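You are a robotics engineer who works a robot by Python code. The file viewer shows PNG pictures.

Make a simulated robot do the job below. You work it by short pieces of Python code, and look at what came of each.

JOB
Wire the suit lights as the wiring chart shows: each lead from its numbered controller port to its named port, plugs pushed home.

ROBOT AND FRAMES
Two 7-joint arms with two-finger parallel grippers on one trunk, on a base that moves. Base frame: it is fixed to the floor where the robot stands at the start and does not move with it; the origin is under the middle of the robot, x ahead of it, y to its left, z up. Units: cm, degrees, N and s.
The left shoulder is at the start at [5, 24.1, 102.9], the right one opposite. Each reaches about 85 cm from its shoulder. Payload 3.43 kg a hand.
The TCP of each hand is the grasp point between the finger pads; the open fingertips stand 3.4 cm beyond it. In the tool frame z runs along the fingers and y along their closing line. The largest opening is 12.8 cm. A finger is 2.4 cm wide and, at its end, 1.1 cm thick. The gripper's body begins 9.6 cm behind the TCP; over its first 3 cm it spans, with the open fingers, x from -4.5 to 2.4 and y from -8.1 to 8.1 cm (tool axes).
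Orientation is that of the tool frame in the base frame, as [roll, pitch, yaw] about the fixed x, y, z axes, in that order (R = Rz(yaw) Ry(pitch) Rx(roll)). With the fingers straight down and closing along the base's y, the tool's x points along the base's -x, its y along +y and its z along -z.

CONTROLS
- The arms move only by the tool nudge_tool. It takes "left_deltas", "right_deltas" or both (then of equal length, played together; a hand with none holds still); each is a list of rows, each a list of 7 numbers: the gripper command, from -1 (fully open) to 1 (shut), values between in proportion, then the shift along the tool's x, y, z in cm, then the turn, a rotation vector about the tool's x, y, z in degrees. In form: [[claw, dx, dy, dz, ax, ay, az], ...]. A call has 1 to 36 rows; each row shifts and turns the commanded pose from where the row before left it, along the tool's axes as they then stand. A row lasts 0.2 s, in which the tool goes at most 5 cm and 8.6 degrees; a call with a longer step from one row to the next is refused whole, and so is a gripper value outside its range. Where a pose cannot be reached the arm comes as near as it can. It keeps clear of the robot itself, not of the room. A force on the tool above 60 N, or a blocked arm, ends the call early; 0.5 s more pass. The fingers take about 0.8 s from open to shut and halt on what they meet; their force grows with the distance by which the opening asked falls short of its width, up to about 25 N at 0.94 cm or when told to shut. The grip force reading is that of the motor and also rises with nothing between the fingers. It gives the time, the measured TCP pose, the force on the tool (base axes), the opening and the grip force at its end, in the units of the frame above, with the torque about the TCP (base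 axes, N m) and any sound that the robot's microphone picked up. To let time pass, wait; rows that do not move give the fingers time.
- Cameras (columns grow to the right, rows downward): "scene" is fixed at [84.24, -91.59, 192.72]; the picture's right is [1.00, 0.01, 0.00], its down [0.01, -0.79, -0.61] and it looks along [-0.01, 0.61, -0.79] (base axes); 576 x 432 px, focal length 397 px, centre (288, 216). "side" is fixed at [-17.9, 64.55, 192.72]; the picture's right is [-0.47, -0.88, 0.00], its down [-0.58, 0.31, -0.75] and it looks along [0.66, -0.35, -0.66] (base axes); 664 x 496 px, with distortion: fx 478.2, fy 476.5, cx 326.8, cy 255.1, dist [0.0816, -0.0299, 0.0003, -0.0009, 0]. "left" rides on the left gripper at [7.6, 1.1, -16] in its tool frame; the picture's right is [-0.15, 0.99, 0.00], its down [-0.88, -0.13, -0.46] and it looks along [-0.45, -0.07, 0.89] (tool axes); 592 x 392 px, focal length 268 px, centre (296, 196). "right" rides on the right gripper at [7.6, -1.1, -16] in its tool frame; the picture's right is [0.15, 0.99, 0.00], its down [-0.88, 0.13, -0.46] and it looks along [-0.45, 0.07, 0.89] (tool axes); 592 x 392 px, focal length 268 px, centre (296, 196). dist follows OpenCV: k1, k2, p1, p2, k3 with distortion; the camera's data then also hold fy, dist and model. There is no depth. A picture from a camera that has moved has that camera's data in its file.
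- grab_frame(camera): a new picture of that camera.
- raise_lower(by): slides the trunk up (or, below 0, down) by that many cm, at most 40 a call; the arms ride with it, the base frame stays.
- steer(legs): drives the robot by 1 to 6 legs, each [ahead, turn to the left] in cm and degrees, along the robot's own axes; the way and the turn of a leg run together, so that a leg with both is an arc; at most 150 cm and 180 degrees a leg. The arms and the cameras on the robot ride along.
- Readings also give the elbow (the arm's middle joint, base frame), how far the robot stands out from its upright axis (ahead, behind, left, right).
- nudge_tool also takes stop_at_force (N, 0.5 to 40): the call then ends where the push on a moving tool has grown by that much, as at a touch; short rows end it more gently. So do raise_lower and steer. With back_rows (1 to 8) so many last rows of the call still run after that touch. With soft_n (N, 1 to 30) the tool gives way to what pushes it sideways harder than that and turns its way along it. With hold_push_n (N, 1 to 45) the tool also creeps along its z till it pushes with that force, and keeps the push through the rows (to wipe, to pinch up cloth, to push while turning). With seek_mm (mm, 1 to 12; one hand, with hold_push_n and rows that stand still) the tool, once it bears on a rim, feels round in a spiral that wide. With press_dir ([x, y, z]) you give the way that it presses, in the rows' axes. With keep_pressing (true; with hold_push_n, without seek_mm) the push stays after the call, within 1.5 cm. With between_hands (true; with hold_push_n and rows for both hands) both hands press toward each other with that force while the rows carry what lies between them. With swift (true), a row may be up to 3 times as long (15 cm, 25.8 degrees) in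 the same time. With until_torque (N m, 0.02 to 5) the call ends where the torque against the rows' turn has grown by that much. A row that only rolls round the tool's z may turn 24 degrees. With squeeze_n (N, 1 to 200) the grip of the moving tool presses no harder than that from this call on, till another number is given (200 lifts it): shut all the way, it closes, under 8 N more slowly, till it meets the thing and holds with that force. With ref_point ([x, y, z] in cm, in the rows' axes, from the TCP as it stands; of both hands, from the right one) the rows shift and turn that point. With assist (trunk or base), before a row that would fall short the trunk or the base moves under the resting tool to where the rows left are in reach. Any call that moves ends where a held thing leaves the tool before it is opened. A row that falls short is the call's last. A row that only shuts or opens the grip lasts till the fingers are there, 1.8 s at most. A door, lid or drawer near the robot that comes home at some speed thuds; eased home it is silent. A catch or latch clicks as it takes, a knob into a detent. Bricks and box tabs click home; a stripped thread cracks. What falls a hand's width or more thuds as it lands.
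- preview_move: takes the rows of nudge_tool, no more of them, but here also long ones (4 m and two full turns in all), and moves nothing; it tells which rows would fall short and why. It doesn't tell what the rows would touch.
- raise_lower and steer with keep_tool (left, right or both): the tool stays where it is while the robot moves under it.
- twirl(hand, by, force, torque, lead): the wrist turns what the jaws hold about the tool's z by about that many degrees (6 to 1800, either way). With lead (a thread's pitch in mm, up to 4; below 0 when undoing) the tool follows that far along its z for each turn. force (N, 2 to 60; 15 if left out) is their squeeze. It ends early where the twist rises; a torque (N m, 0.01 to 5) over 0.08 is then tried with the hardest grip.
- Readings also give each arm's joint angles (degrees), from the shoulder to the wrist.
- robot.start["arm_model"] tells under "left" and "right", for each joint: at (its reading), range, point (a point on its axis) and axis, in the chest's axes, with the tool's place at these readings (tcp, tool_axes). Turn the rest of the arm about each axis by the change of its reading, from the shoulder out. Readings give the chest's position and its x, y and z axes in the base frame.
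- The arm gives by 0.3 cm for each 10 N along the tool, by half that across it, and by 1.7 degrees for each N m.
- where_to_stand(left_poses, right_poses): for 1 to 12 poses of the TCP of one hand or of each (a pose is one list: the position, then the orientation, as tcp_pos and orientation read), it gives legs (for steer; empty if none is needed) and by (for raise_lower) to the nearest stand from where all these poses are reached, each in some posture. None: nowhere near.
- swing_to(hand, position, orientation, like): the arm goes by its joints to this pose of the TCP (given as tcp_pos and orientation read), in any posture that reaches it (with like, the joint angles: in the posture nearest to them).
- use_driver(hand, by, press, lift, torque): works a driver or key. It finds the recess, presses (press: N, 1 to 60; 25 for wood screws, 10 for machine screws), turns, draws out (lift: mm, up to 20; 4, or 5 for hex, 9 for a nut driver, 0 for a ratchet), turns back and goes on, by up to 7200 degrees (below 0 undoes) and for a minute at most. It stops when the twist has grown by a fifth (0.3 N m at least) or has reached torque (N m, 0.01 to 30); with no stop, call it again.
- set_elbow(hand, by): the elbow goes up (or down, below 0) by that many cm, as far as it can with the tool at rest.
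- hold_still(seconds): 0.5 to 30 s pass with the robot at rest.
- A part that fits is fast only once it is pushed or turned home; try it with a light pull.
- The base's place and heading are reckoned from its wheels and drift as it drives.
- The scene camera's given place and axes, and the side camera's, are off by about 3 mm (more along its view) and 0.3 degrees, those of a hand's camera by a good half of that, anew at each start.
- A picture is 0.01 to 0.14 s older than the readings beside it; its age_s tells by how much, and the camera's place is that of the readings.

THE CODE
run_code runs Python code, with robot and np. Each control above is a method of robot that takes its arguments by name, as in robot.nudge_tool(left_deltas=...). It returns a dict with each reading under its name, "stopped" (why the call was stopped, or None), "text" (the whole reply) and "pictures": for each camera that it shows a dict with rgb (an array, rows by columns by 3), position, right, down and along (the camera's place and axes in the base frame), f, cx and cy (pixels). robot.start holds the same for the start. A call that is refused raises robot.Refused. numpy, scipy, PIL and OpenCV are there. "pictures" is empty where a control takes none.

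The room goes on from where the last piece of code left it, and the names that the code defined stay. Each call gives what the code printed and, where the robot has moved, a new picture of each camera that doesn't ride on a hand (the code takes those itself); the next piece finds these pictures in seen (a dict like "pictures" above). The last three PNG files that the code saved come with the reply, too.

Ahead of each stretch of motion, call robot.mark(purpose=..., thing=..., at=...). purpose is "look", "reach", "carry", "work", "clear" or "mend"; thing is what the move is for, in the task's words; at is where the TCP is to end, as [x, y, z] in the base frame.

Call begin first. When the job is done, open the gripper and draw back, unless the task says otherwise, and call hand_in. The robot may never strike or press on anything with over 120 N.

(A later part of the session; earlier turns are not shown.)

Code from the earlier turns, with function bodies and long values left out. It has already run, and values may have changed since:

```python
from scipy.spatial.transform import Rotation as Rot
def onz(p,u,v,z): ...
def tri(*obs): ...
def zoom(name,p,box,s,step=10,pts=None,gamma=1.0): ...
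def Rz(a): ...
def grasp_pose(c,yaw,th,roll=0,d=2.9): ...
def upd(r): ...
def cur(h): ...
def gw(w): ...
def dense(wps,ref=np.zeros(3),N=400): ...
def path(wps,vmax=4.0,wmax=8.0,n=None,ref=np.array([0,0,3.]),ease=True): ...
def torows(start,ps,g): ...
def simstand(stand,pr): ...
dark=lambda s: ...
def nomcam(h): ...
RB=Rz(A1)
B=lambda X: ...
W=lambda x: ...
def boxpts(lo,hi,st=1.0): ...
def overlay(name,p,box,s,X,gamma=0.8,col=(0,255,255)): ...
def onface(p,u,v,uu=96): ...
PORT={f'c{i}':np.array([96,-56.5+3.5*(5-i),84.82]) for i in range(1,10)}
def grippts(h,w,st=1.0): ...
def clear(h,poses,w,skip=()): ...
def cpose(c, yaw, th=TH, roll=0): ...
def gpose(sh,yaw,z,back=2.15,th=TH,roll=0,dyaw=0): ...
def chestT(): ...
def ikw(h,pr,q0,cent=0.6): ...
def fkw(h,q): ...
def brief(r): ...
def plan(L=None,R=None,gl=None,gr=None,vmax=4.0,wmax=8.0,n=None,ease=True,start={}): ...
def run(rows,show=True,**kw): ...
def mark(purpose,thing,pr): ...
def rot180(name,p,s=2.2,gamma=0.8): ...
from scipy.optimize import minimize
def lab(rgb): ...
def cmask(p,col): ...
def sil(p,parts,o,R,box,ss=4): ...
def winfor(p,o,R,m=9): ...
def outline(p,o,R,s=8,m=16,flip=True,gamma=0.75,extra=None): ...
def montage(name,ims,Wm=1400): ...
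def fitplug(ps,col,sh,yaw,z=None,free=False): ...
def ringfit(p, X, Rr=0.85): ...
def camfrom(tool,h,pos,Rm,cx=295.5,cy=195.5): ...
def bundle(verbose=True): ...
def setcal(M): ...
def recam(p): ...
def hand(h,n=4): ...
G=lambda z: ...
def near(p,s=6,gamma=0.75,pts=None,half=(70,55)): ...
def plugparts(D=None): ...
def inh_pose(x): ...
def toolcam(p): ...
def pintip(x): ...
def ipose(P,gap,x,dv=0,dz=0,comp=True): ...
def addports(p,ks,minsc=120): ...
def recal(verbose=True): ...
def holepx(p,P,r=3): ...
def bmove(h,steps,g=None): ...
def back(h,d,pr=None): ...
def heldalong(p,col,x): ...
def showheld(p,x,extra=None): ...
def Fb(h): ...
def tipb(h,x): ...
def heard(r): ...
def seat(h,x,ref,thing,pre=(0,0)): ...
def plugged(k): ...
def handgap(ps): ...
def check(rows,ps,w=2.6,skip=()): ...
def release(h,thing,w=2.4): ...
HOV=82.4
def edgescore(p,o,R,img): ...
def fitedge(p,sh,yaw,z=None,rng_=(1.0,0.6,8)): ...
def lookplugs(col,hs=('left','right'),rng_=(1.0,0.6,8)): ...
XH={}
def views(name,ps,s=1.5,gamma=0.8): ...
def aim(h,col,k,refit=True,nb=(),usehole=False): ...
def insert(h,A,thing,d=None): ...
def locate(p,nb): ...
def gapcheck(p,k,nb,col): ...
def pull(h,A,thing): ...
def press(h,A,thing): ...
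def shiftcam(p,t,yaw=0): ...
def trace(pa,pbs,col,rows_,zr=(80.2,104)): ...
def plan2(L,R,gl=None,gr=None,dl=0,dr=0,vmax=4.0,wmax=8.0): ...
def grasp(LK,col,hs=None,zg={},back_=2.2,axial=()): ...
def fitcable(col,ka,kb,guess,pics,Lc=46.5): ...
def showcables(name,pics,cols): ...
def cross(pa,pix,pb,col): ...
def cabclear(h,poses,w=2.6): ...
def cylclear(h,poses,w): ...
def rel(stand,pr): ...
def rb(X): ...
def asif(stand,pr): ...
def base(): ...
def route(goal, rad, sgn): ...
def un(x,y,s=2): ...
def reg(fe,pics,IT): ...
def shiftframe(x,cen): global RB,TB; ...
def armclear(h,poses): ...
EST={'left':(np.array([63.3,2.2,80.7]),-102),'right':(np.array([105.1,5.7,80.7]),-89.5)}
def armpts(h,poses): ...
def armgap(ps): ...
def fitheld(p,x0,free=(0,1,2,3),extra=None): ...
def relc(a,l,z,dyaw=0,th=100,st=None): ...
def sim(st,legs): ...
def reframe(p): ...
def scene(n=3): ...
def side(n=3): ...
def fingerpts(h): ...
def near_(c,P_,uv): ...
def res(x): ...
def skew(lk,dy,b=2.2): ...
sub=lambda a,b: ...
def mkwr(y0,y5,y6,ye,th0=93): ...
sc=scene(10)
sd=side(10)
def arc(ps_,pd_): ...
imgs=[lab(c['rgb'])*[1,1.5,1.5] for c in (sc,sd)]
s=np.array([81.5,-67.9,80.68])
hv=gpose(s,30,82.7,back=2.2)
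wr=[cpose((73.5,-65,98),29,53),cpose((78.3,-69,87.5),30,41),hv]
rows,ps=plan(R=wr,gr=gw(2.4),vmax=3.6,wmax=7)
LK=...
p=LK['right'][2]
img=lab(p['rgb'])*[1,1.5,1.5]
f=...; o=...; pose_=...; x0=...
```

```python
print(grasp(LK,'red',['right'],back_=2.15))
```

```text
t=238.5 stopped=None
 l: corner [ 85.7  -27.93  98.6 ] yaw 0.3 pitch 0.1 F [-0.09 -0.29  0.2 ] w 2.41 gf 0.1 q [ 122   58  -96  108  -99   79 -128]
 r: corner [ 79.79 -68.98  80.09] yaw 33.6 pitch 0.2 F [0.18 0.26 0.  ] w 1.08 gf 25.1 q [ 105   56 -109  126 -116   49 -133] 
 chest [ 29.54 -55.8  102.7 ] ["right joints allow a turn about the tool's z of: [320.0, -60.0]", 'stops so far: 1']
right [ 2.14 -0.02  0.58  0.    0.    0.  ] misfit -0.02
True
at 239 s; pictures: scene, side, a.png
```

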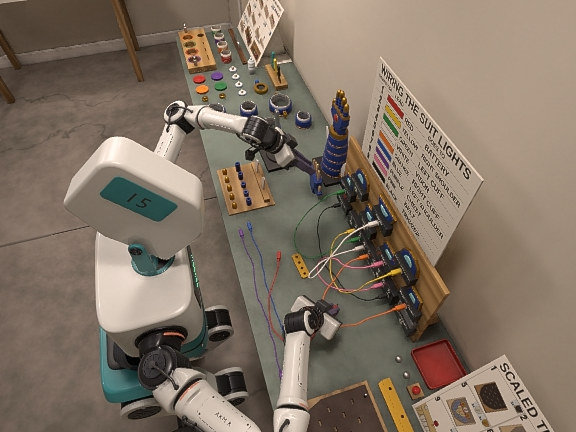

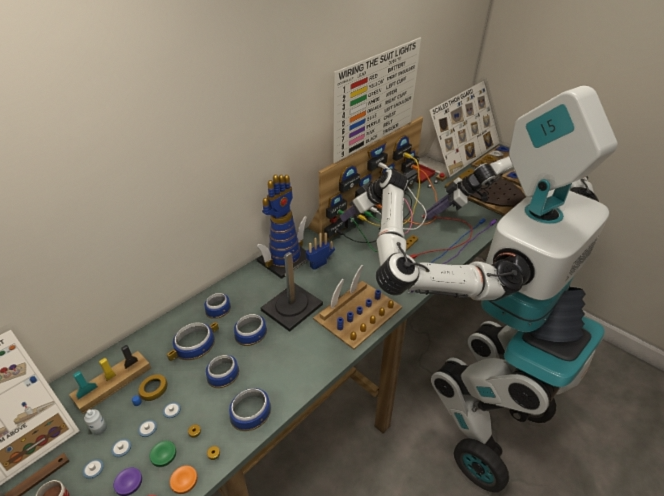

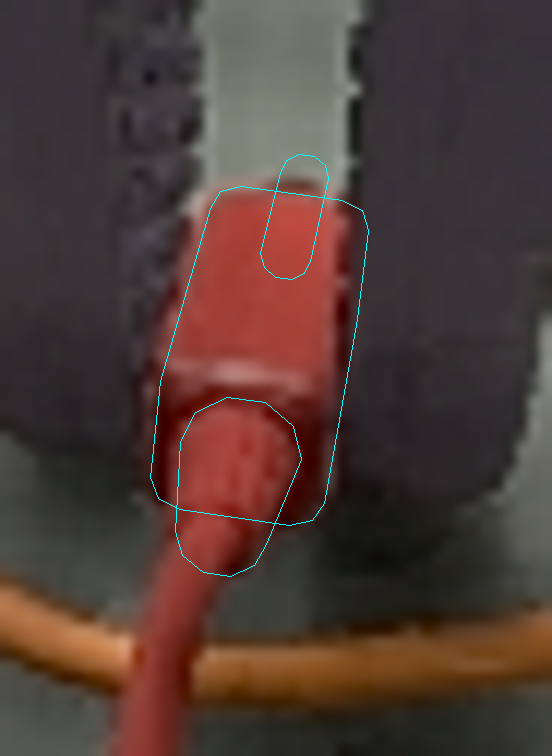

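```python
XR=XH['right']
wr=[cpose((78.6,-70.2,84),31),cpose((76.8,-75,87),20),cpose((77.5,-81,86.8),6),cpose((83,-82.8,85.3),0),cpose((88.5,-81.6,84.4),0),ipose(PORT['batt'],1.3,XR)]
rows,ps=plan(R=wr,vmax=2.6,wmax=6)
if check(rows,ps,1.1):
    mark('carry','red lead, to BATTERY',wr[-1]); r=run(rows)
    A=aim('right','red','batt',nb=['c7','c6']); A['im'].save('a.png'); views('b.png',[A['p']],s=2)
    sc=scene(6); sd=side(6); zoom('c.png',sc,(240,150,440,400),4,step=20)
```

```text
right 15 rows; clear ((3.02, 'battop', 14), 81.01)
hand gap (np.float64(35.1), 1)
every row is in reach
t=242.0 stopped=None
 l: corner [ 85.7  -27.95  98.6 ] yaw 0.0 pitch 0.0 F [0.25 0.13 0.2 ] w 2.41 gf 0.0 q [ 122   58  -96  108  -99   79 -128]
 r: corner [ 91.31 -79.09  84.24] yaw -0.2 pitch -0.1 F [-1.07 -0.09 -0.6 ] w 1.08 gf 25.7 q [ 109   48 -109  104 -115   62 -115] 
 chest [ 29.53 -55.81 102.71] ["right joints allow a turn about the tool's z of: [300.0, -60.0]", 'stops so far: 1']
right batt held [ 2.14 -0.02  0.58] -> [ 2.12 -0.02  0.58] hole-port [ 0.    0.07 -0.01] score 69
    c7 [ 0.   -0.02 -0.05] 232    c6 [ 0.   -0.03 -0.04] 262
  d [ 1.43  0.06 -0.03]
at 242 s; pictures: scene, side, a.png, b.png, c.png
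```

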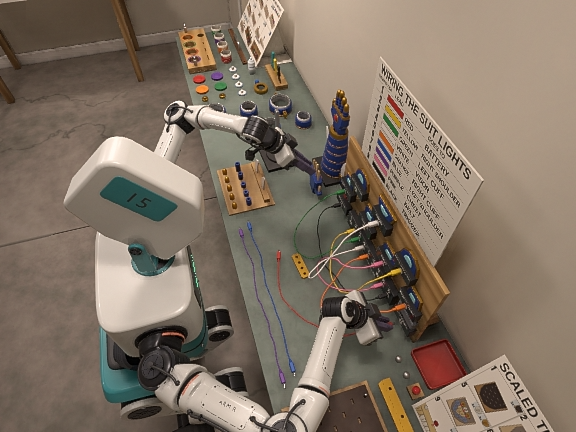

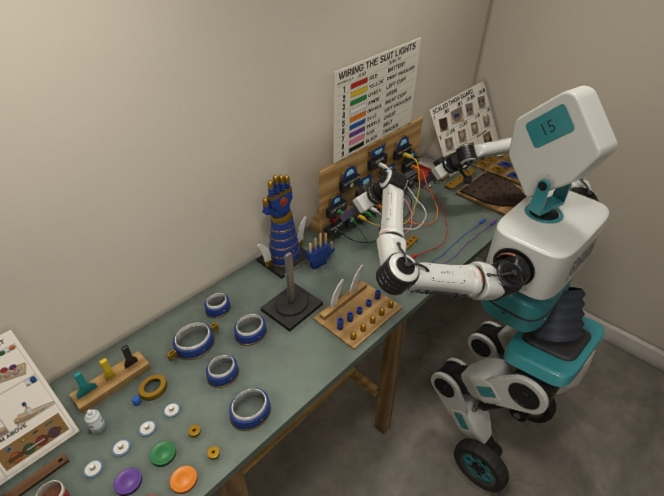

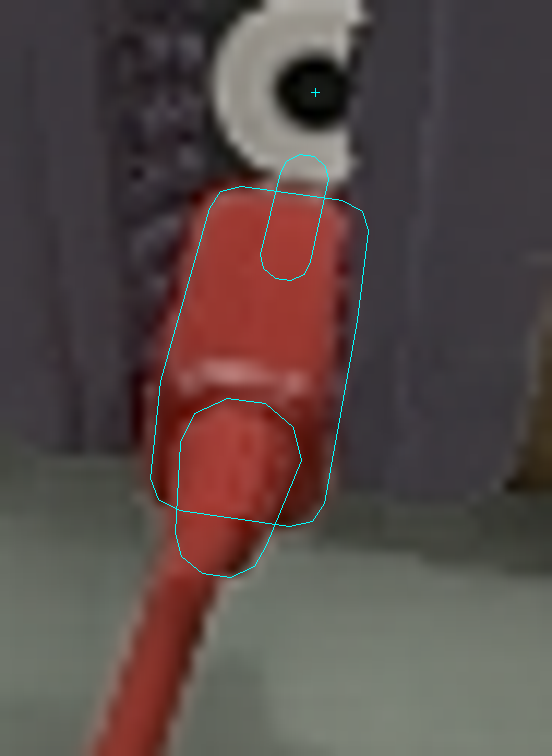

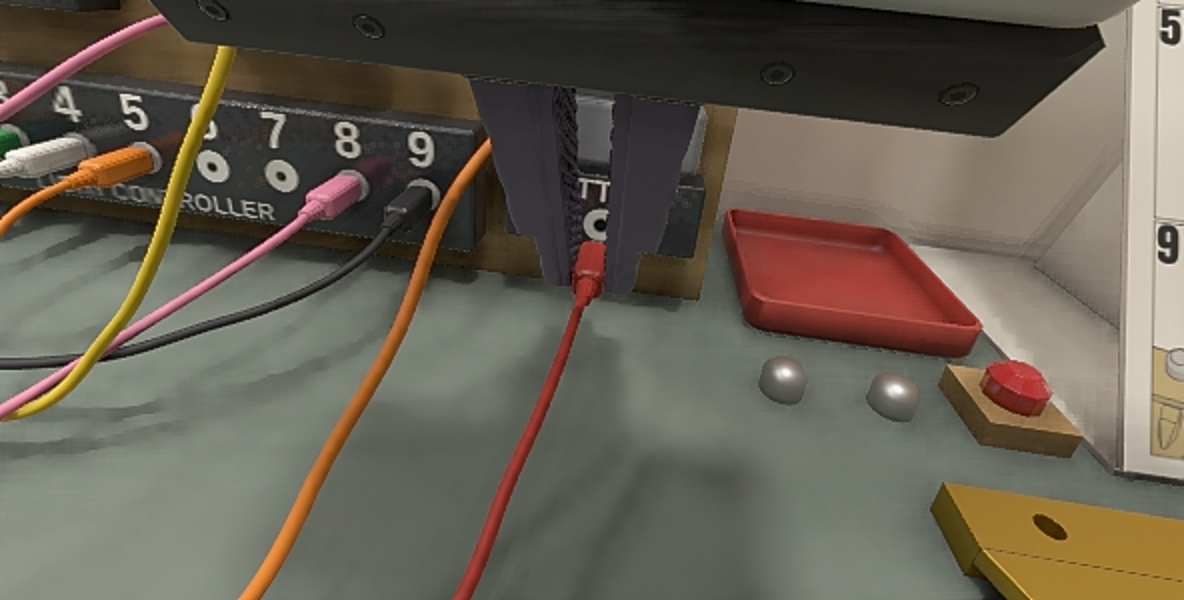

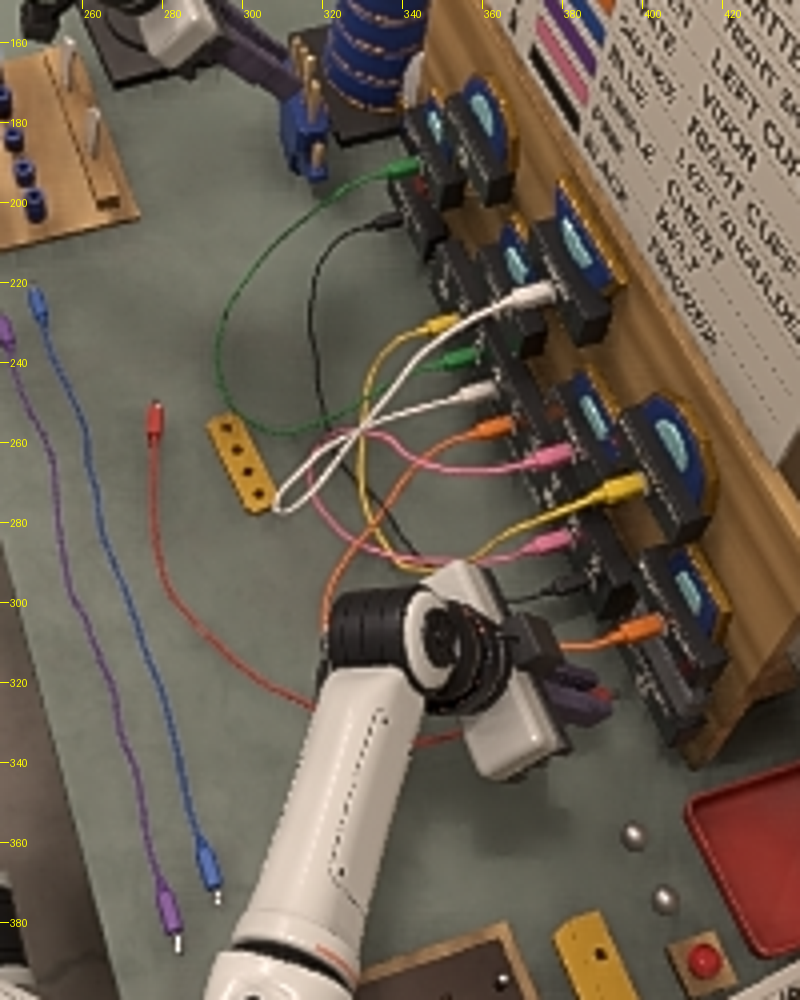

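```python
ok=insert('right',A,'red lead, BATTERY'); print(ok)
pr=hand('right',6); montage('a.png',[showheld(pr,A['x'])])
if ok: plugged('batt'); release('right','red lead, BATTERY',w=2.2)
sc=scene(8); sd=side(8)
montage('b.png',[zoom(None,sc,(260,238,300,278),14,step=5),zoom(None,sd,(395,236,435,276),14,step=5)])
```

```text
fed [ 0.51  0.07 -0.06] [-5.05 -0.74 -0.2 ] None []
pressed [ 1.3  -0.   -0.06] [-16.99  -1.43   4.2 ] None ['heard: snap'] 1.08
pulled [ 1.13 -0.02  0.16] [ 4.65  0.13 -1.1 ] []
True
at 248 s; pictures: scene, side, a.png, b.png
```

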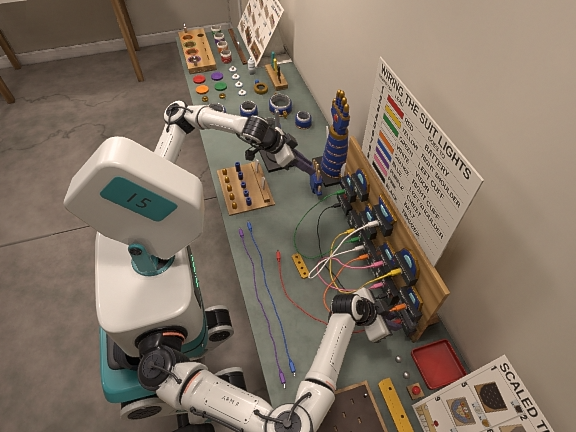

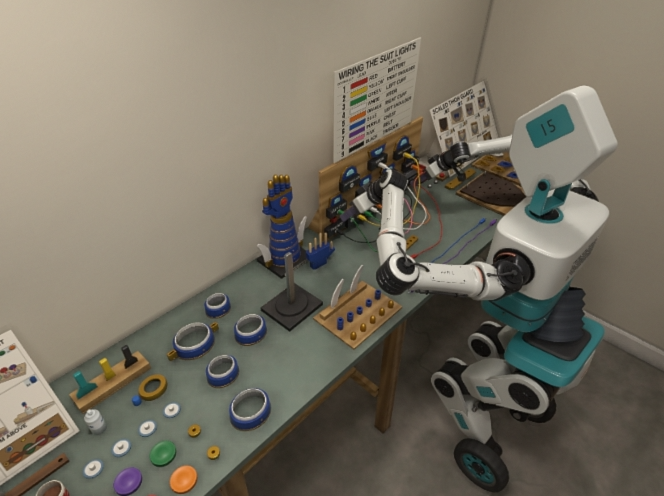

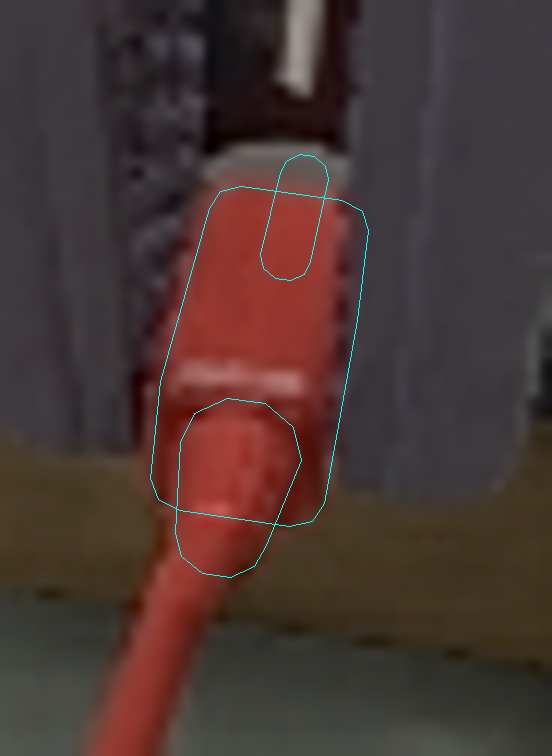

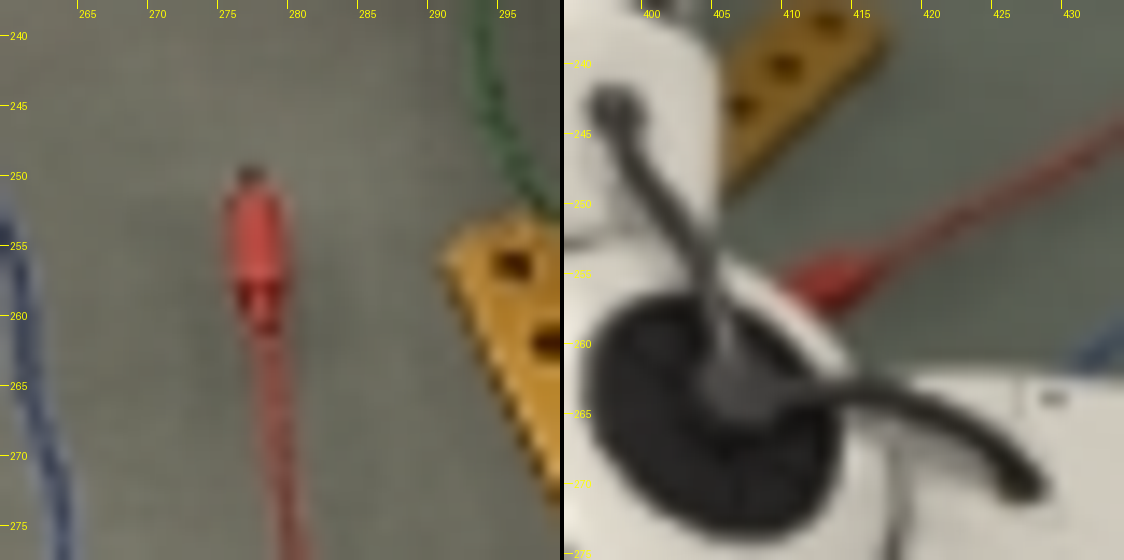

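```python
s=B(onz(sc,277.5,251.4,80.66)); rr=B(onz(sc,278,257.8,80.66)); y=np.degrees(np.arctan2(s[1]-rr[1],s[0]-rr[0])); print(s,y)
s,y,sc_=fitedge(dict(sc,h='left'),s,y,rng_=(0.4,0.3,8)); print(s,y,sc_); EST['left']=(s,y)
hv=gpose(s,y,HOV,back=2.15)
wl=[cpose((78,-35,97),25),cpose((71.5,-43.5,90),60),cpose((69.8,-46,85),y-2),hv]
rows,ps=plan(L=wl,gl=gw(2.5),vmax=3.6,wmax=8)
print(armgap(ps)); print(armclear('left',ps['left']))
ok=check(rows,ps,2.5)
```

```text
[ 70.2  -43.99  80.66] 77.42651829229158
[ 70.28 -44.3   80.66] 73.05620601965029 12.736889597695882
[37.2, 35.1, 31.9, 28.8, 25.9, 23.1, 20.6, 17.5, 14.2, 11.5, 10.2, 10.0]
((21.3, 'trayitems', 0), 'elbow', array([ 61.45, -35.67, 117.81]), array([ 121,   -4, -117,   98,  -72,   98,  -18]))
left 12 rows; clear ((5.94, 'palm', 0), 82.4)
hand gap (np.float64(9.6), 11)
every row is in reach
at 248 s; pictures: scene, side
```

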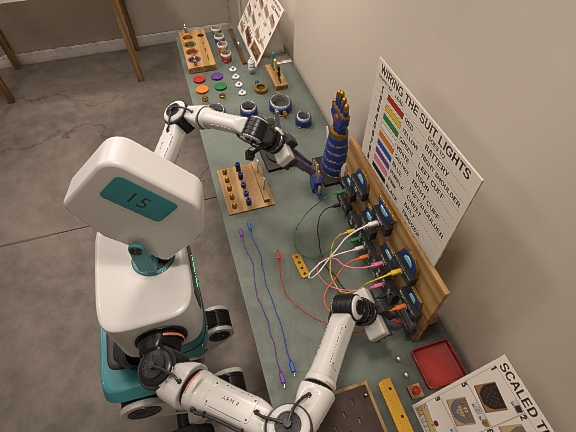

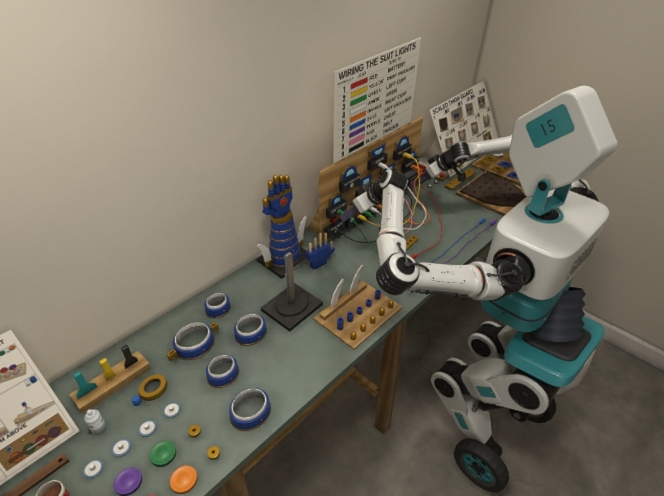

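```python
mark('reach','red lead, other plug',hv); r=run(rows)
LK=lookplugs('red',('left',),rng_=(0.8,0.6,10)); views('b.png',[LK['left'][2]],s=2)
```

```text
t=250.4 stopped=None
 l: corner [ 69.68 -46.25  82.28] yaw 73.3 pitch 0.1 F [-0.57 -0.14  0.3 ] w 2.49 gf 0.0 q [ 121   -5 -118   98  -72   98  -18]
 r: corner [ 93.84 -79.02  84.18] yaw -0.2 pitch -0.3 F [-0.13 -0.07  0.  ] w 2.18 gf 0.0 q [ 107   46 -108   98 -114   60 -118] 
 chest [ 29.57 -55.7  102.72] ["left joints allow a turn about the tool's z of: [150.0, -120.0]", 'stops so far: 1']
left prior (array([ 70.28, -44.3 ,  80.66]), np.float64(73.05620601965029)) fit [ 70.35 -43.84  80.66] 76.4 score 11.1 edge 0.02
at 250 s; pictures: scene, side, a.png, b.png
```

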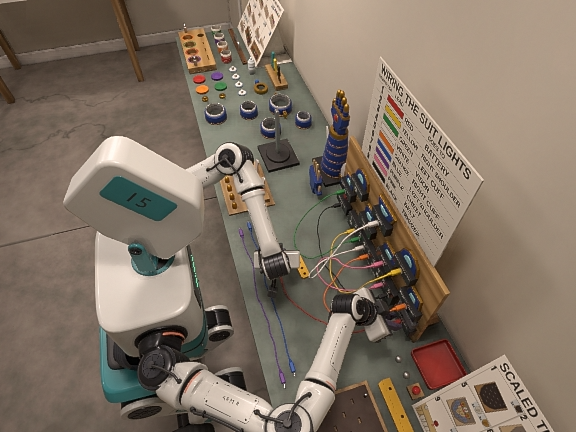

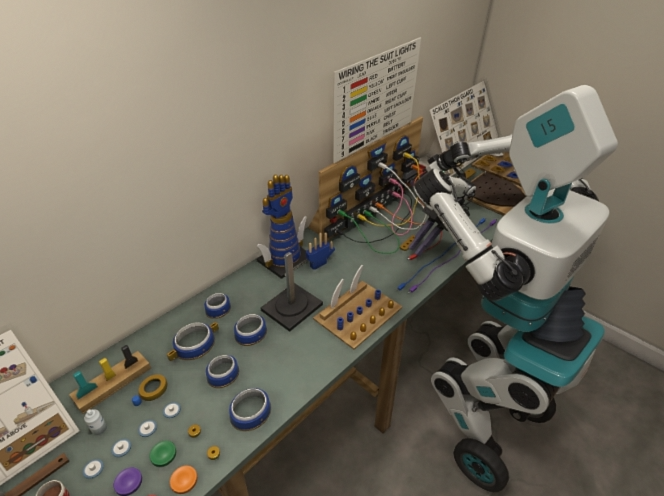

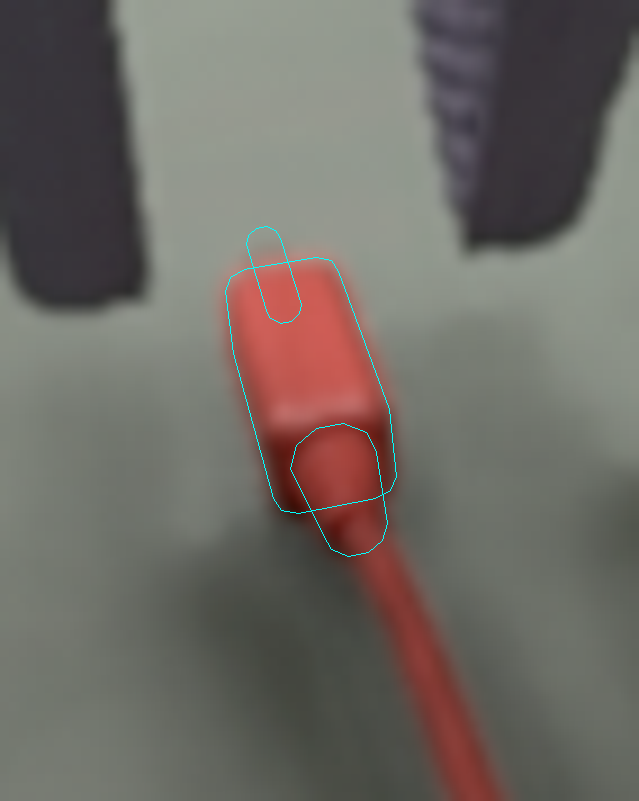

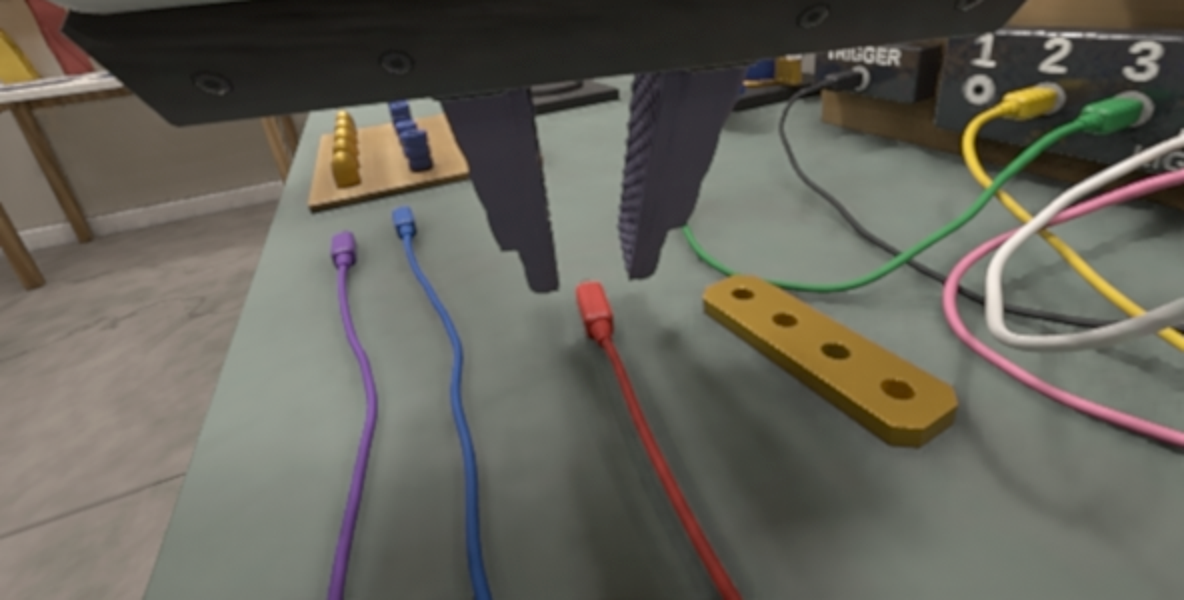

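```python
print(grasp(LK,'red',['left'],back_=2.15))
```

```text
t=252.8 stopped=None
 l: corner [ 69.84 -45.98  80.21] yaw 75.9 pitch -0.2 F [-0.42  0.66  0.1 ] w 1.13 gf 25.1 q [ 118   -5 -120   97  -72   96  -16]
 r: corner [ 93.84 -79.02  84.19] yaw -0.2 pitch -0.3 F [-0.79 -0.17  0.2 ] w 2.18 gf 0.0 q [ 107   46 -108   98 -114   60 -118] 
 chest [ 29.56 -55.7  102.72] ["left joints allow a turn about the tool's z of: [160.0, -120.0]", 'stops so far: 1']
left [ 2.19 -0.02  0.57  0.    0.    0.  ] misfit 0.07
True
at 253 s; pictures: scene, side, a.png
```

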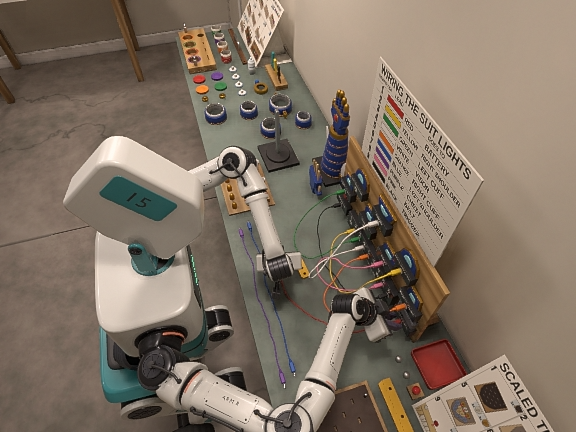

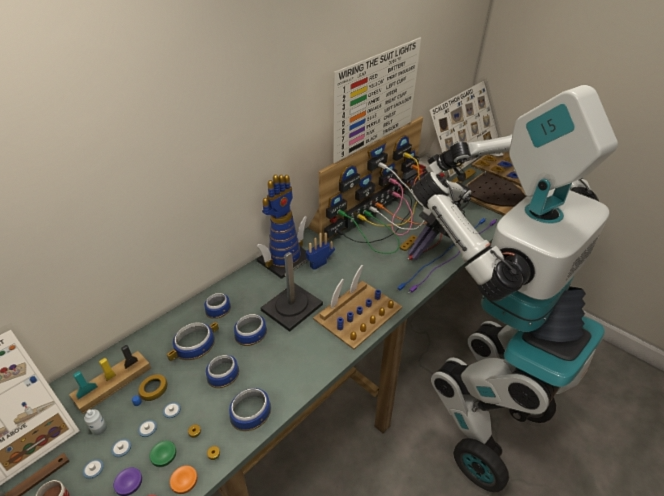

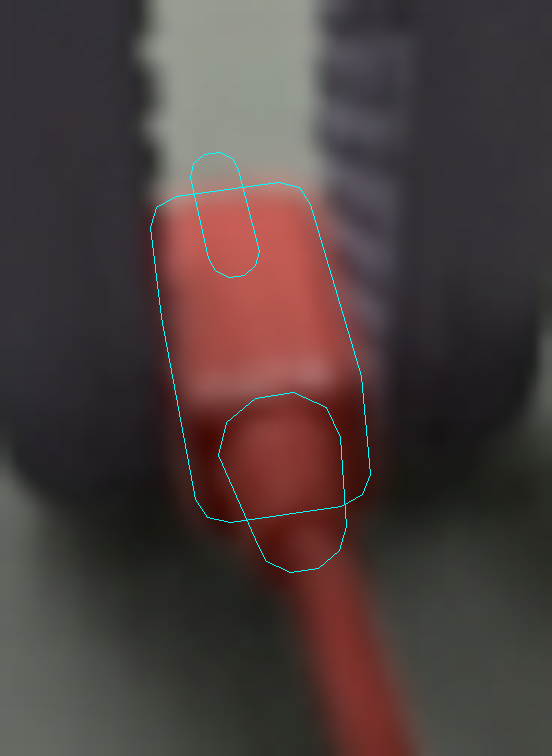

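```python
XL=XH['left']
wl=[cpose((70,-46.8,85),73),cpose((72,-47,91.5),58),cpose((78.5,-45.8,93.5),32),cpose((84.5,-44,89.5),10),ipose(PORT['c1'],4.0,XL,dz=1.2)]
rows,ps=plan(L=wl,vmax=2.6,wmax=7)
print(armgap(ps))
if check(rows,ps,1.1):
    mark('carry','red lead, to controller port 1',ipose(PORT['c1'],1.3,XL)); r=run(rows)
    pl=hand('left',6); montage('a.png',[showheld(pl,XL)]); views('b.png',[pl,hand('right')],s=1.5)
    sc=scene(6); zoom('c.png',sc,(260,170,440,370),5,step=20)
```

```text
[9.6, 9.3, 9.6, 10.7, 12.1, 13.6, 14.3, 15.0, 15.9, 17.0, 18.4, 20.0, 21.6, 22.9, 23.9, 24.3]
left 16 rows; clear ((2.93, 'plug_c2', 15), 81.18)
hand gap (np.float64(9.0), 1)
every row is in reach
t=256.6 stopped=None
 l: corner [ 88.82 -42.48  85.42] yaw 0.5 pitch -0.1 F [-0.41  0.02 -0.4 ] w 1.13 gf 25.1 q [ 121   30 -120  107 -110   60  -96]
 r: corner [ 93.83 -79.03  84.18] yaw -0.2 pitch -0.3 F [-0.98 -0.12 -0.2 ] w 2.18 gf 0.1 q [ 107   46 -108   98 -113   60 -118] 
 chest [ 29.61 -55.72 102.66] ["left joints allow a turn about the tool's z of: [80.0, -310.0]", 'stops so far: 1']
at 257 s; pictures: scene, side, a.png, b.png, c.png
```

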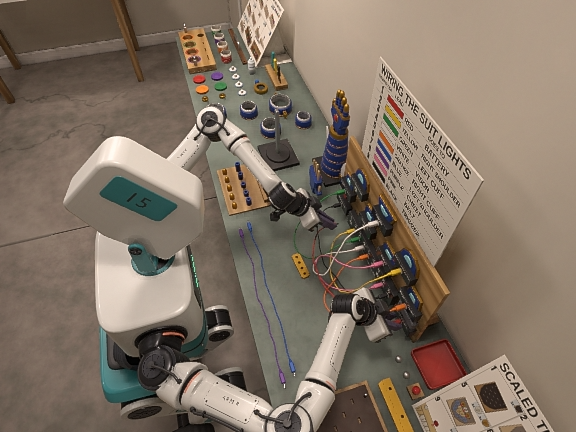

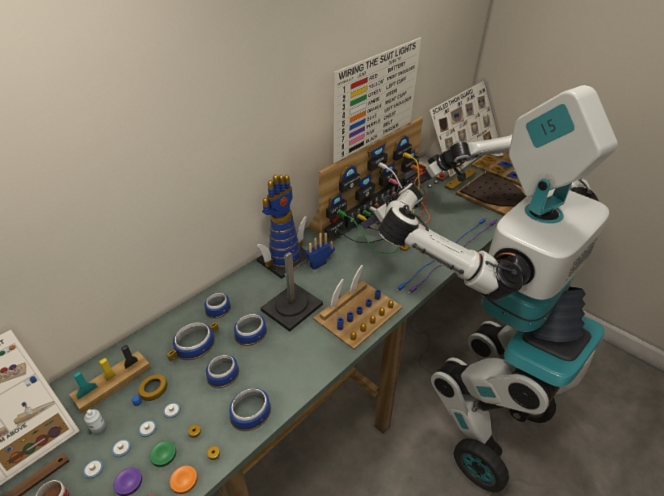

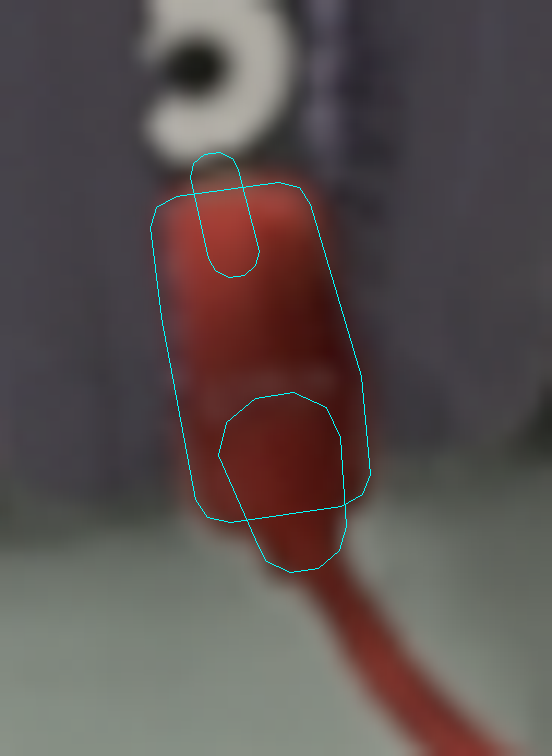

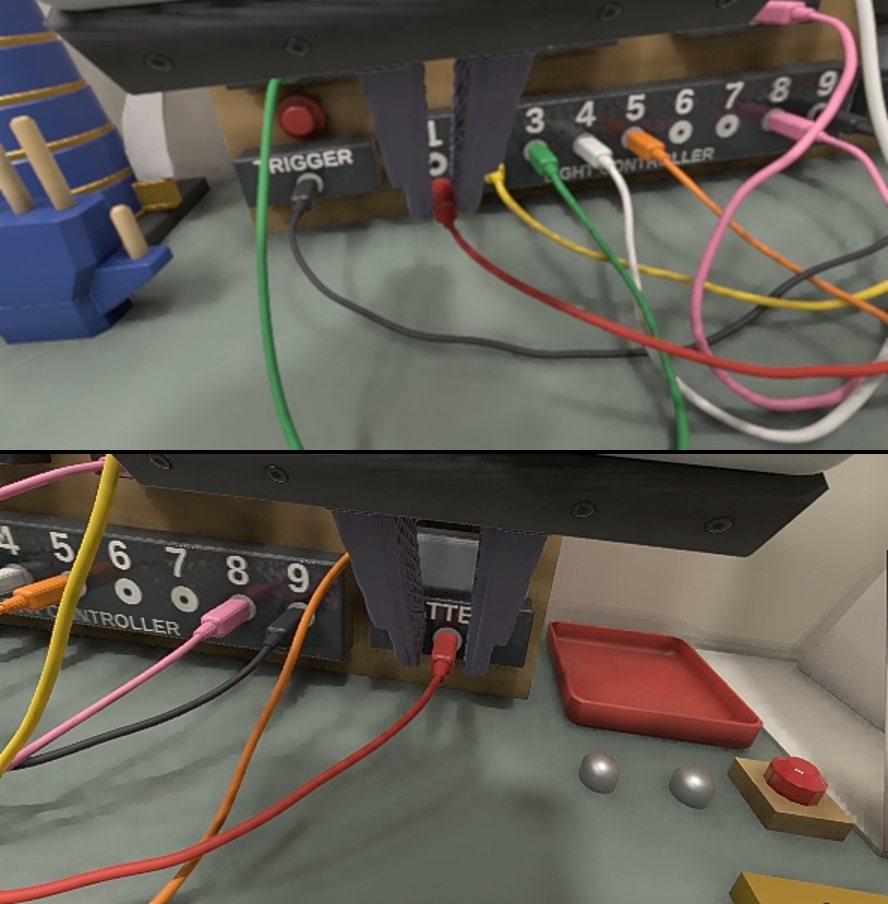

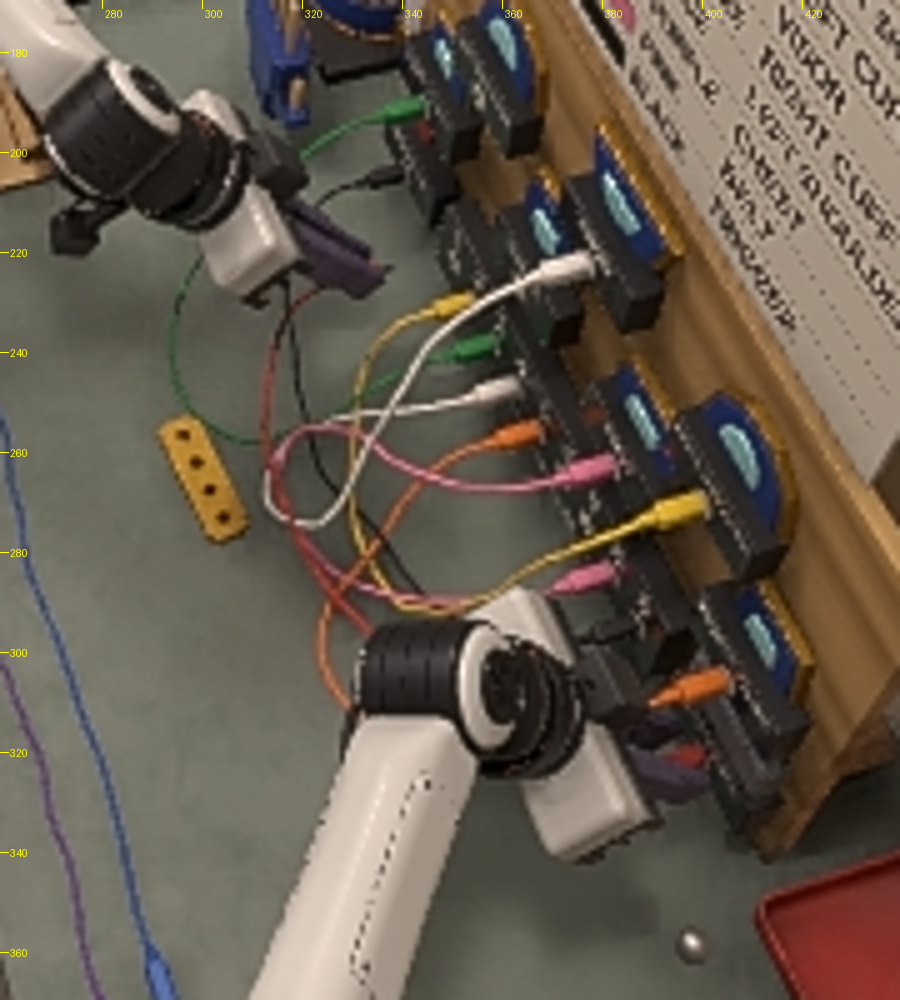

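```python
rows,ps=plan(L=[ipose(PORT['c1'],2.4,XL,dz=0.25),ipose(PORT['c1'],1.3,XL)],vmax=1.0,wmax=3)
r=run(rows)
A=aim('left','red','c1',nb=['c6','c7']); A['im'].save('a.png'); views('b.png',[A['p']],s=2)
```

```text
t=257.9 stopped=None
 l: corner [ 91.31 -42.65  84.6 ] yaw -0.1 pitch -0.2 F [ 0.26 -0.18  0.3 ] w 1.13 gf 24.9 q [ 118   29 -120  100 -110   58 -100]
 r: corner [ 93.84 -79.03  84.18] yaw -0.2 pitch -0.3 F [-0.7   0.43 -1.  ] w 2.18 gf 0.1 q [ 107   46 -108   98 -113   60 -118] 
 chest [ 29.61 -55.72 102.66] ["left joints allow a turn about the tool's z of: [80.0, -320.0]", 'stops so far: 1']
left c1 held [ 2.19 -0.02  0.57] -> [ 2.24 -0.02  0.57] hole-port [ 0.   -0.06 -0.  ] score 66
    c6 [ 0.   -0.03 -0.  ] 211    c7 [ 0.   -0.04 -0.  ] 187
  d [ 1.31  0.04 -0.12]
at 258 s; pictures: scene, side, a.png, b.png
```

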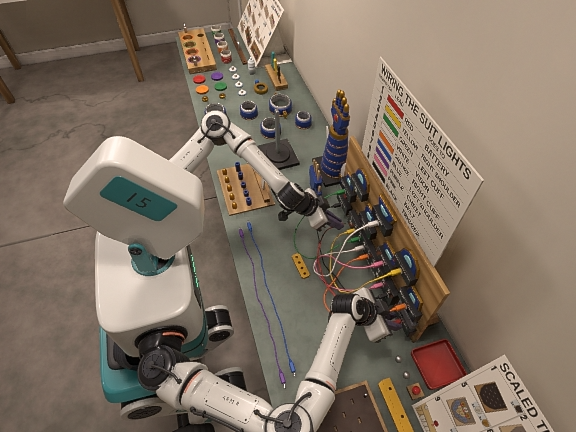

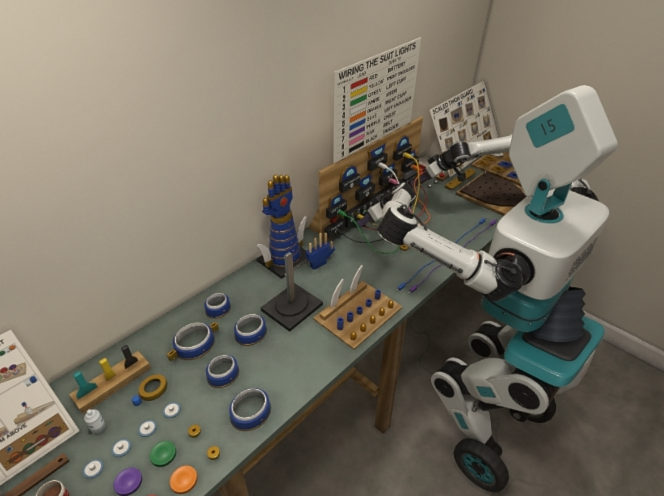

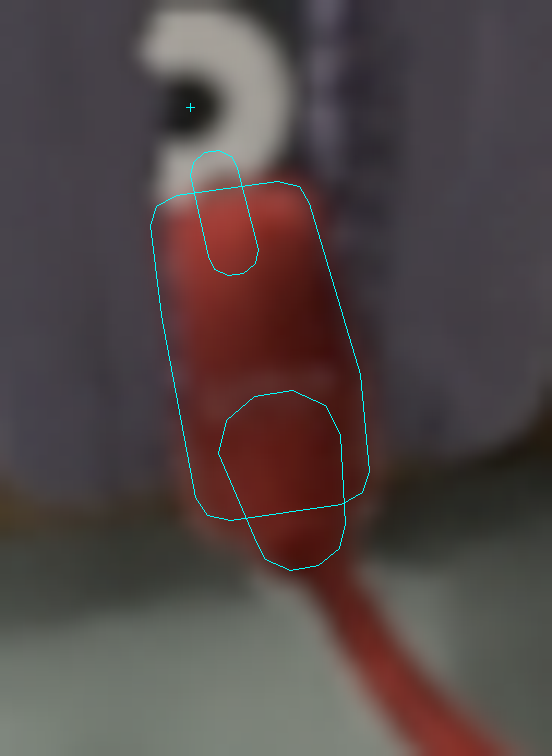

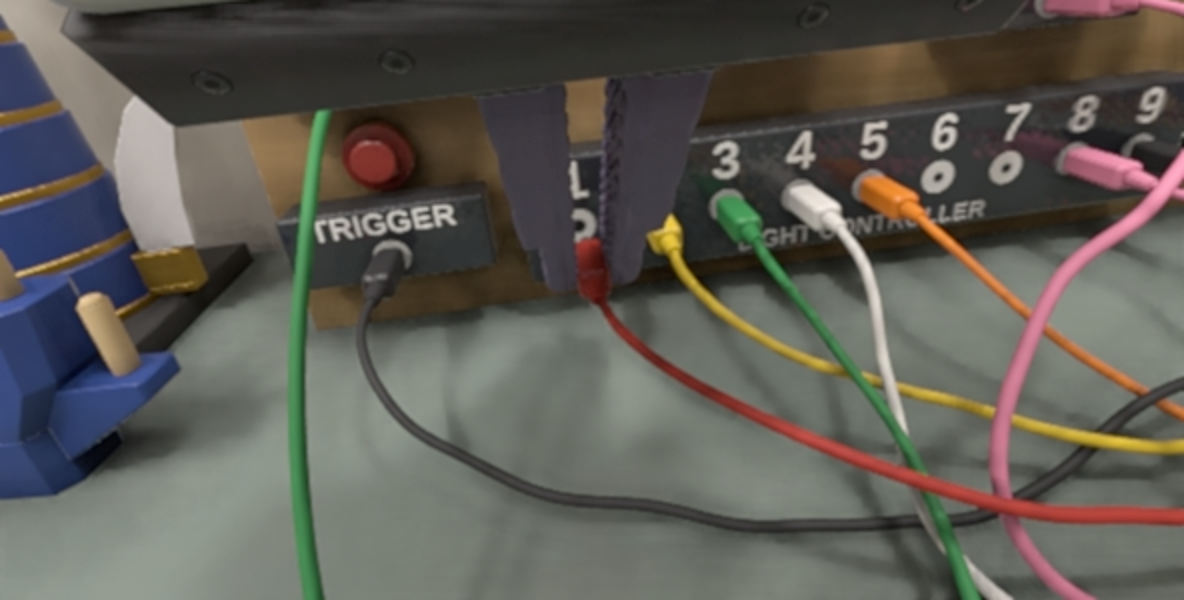

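```python
ok=insert('left',A,'red lead, controller port 1',d=A['d']+[0,0.03,0.03]); print(ok)
pl=hand('left',6); montage('a.png',[showheld(pl,A['x'])]); views('b.png',[pl,hand('right')],s=1.5)
if ok: plugged('c1'); release('left','red lead, controller port 1',w=2.3)
sc=scene(8); sd=side(8); zoom('c.png',sc,(230,170,440,400),4.5,step=20)
```

```text
fed [ 0.7   0.03 -0.15] [-1.49  1.61  0.7 ] None []
pressed [1.53 0.   0.07] [-11.3   3.4   1.5] None ['heard: snap'] 1.13
pulled [ 1.48  0.14 -0.14] [ 4.13  0.5  -1.7 ] []
True
at 264 s; pictures: scene, side, a.png, b.png, c.png
```

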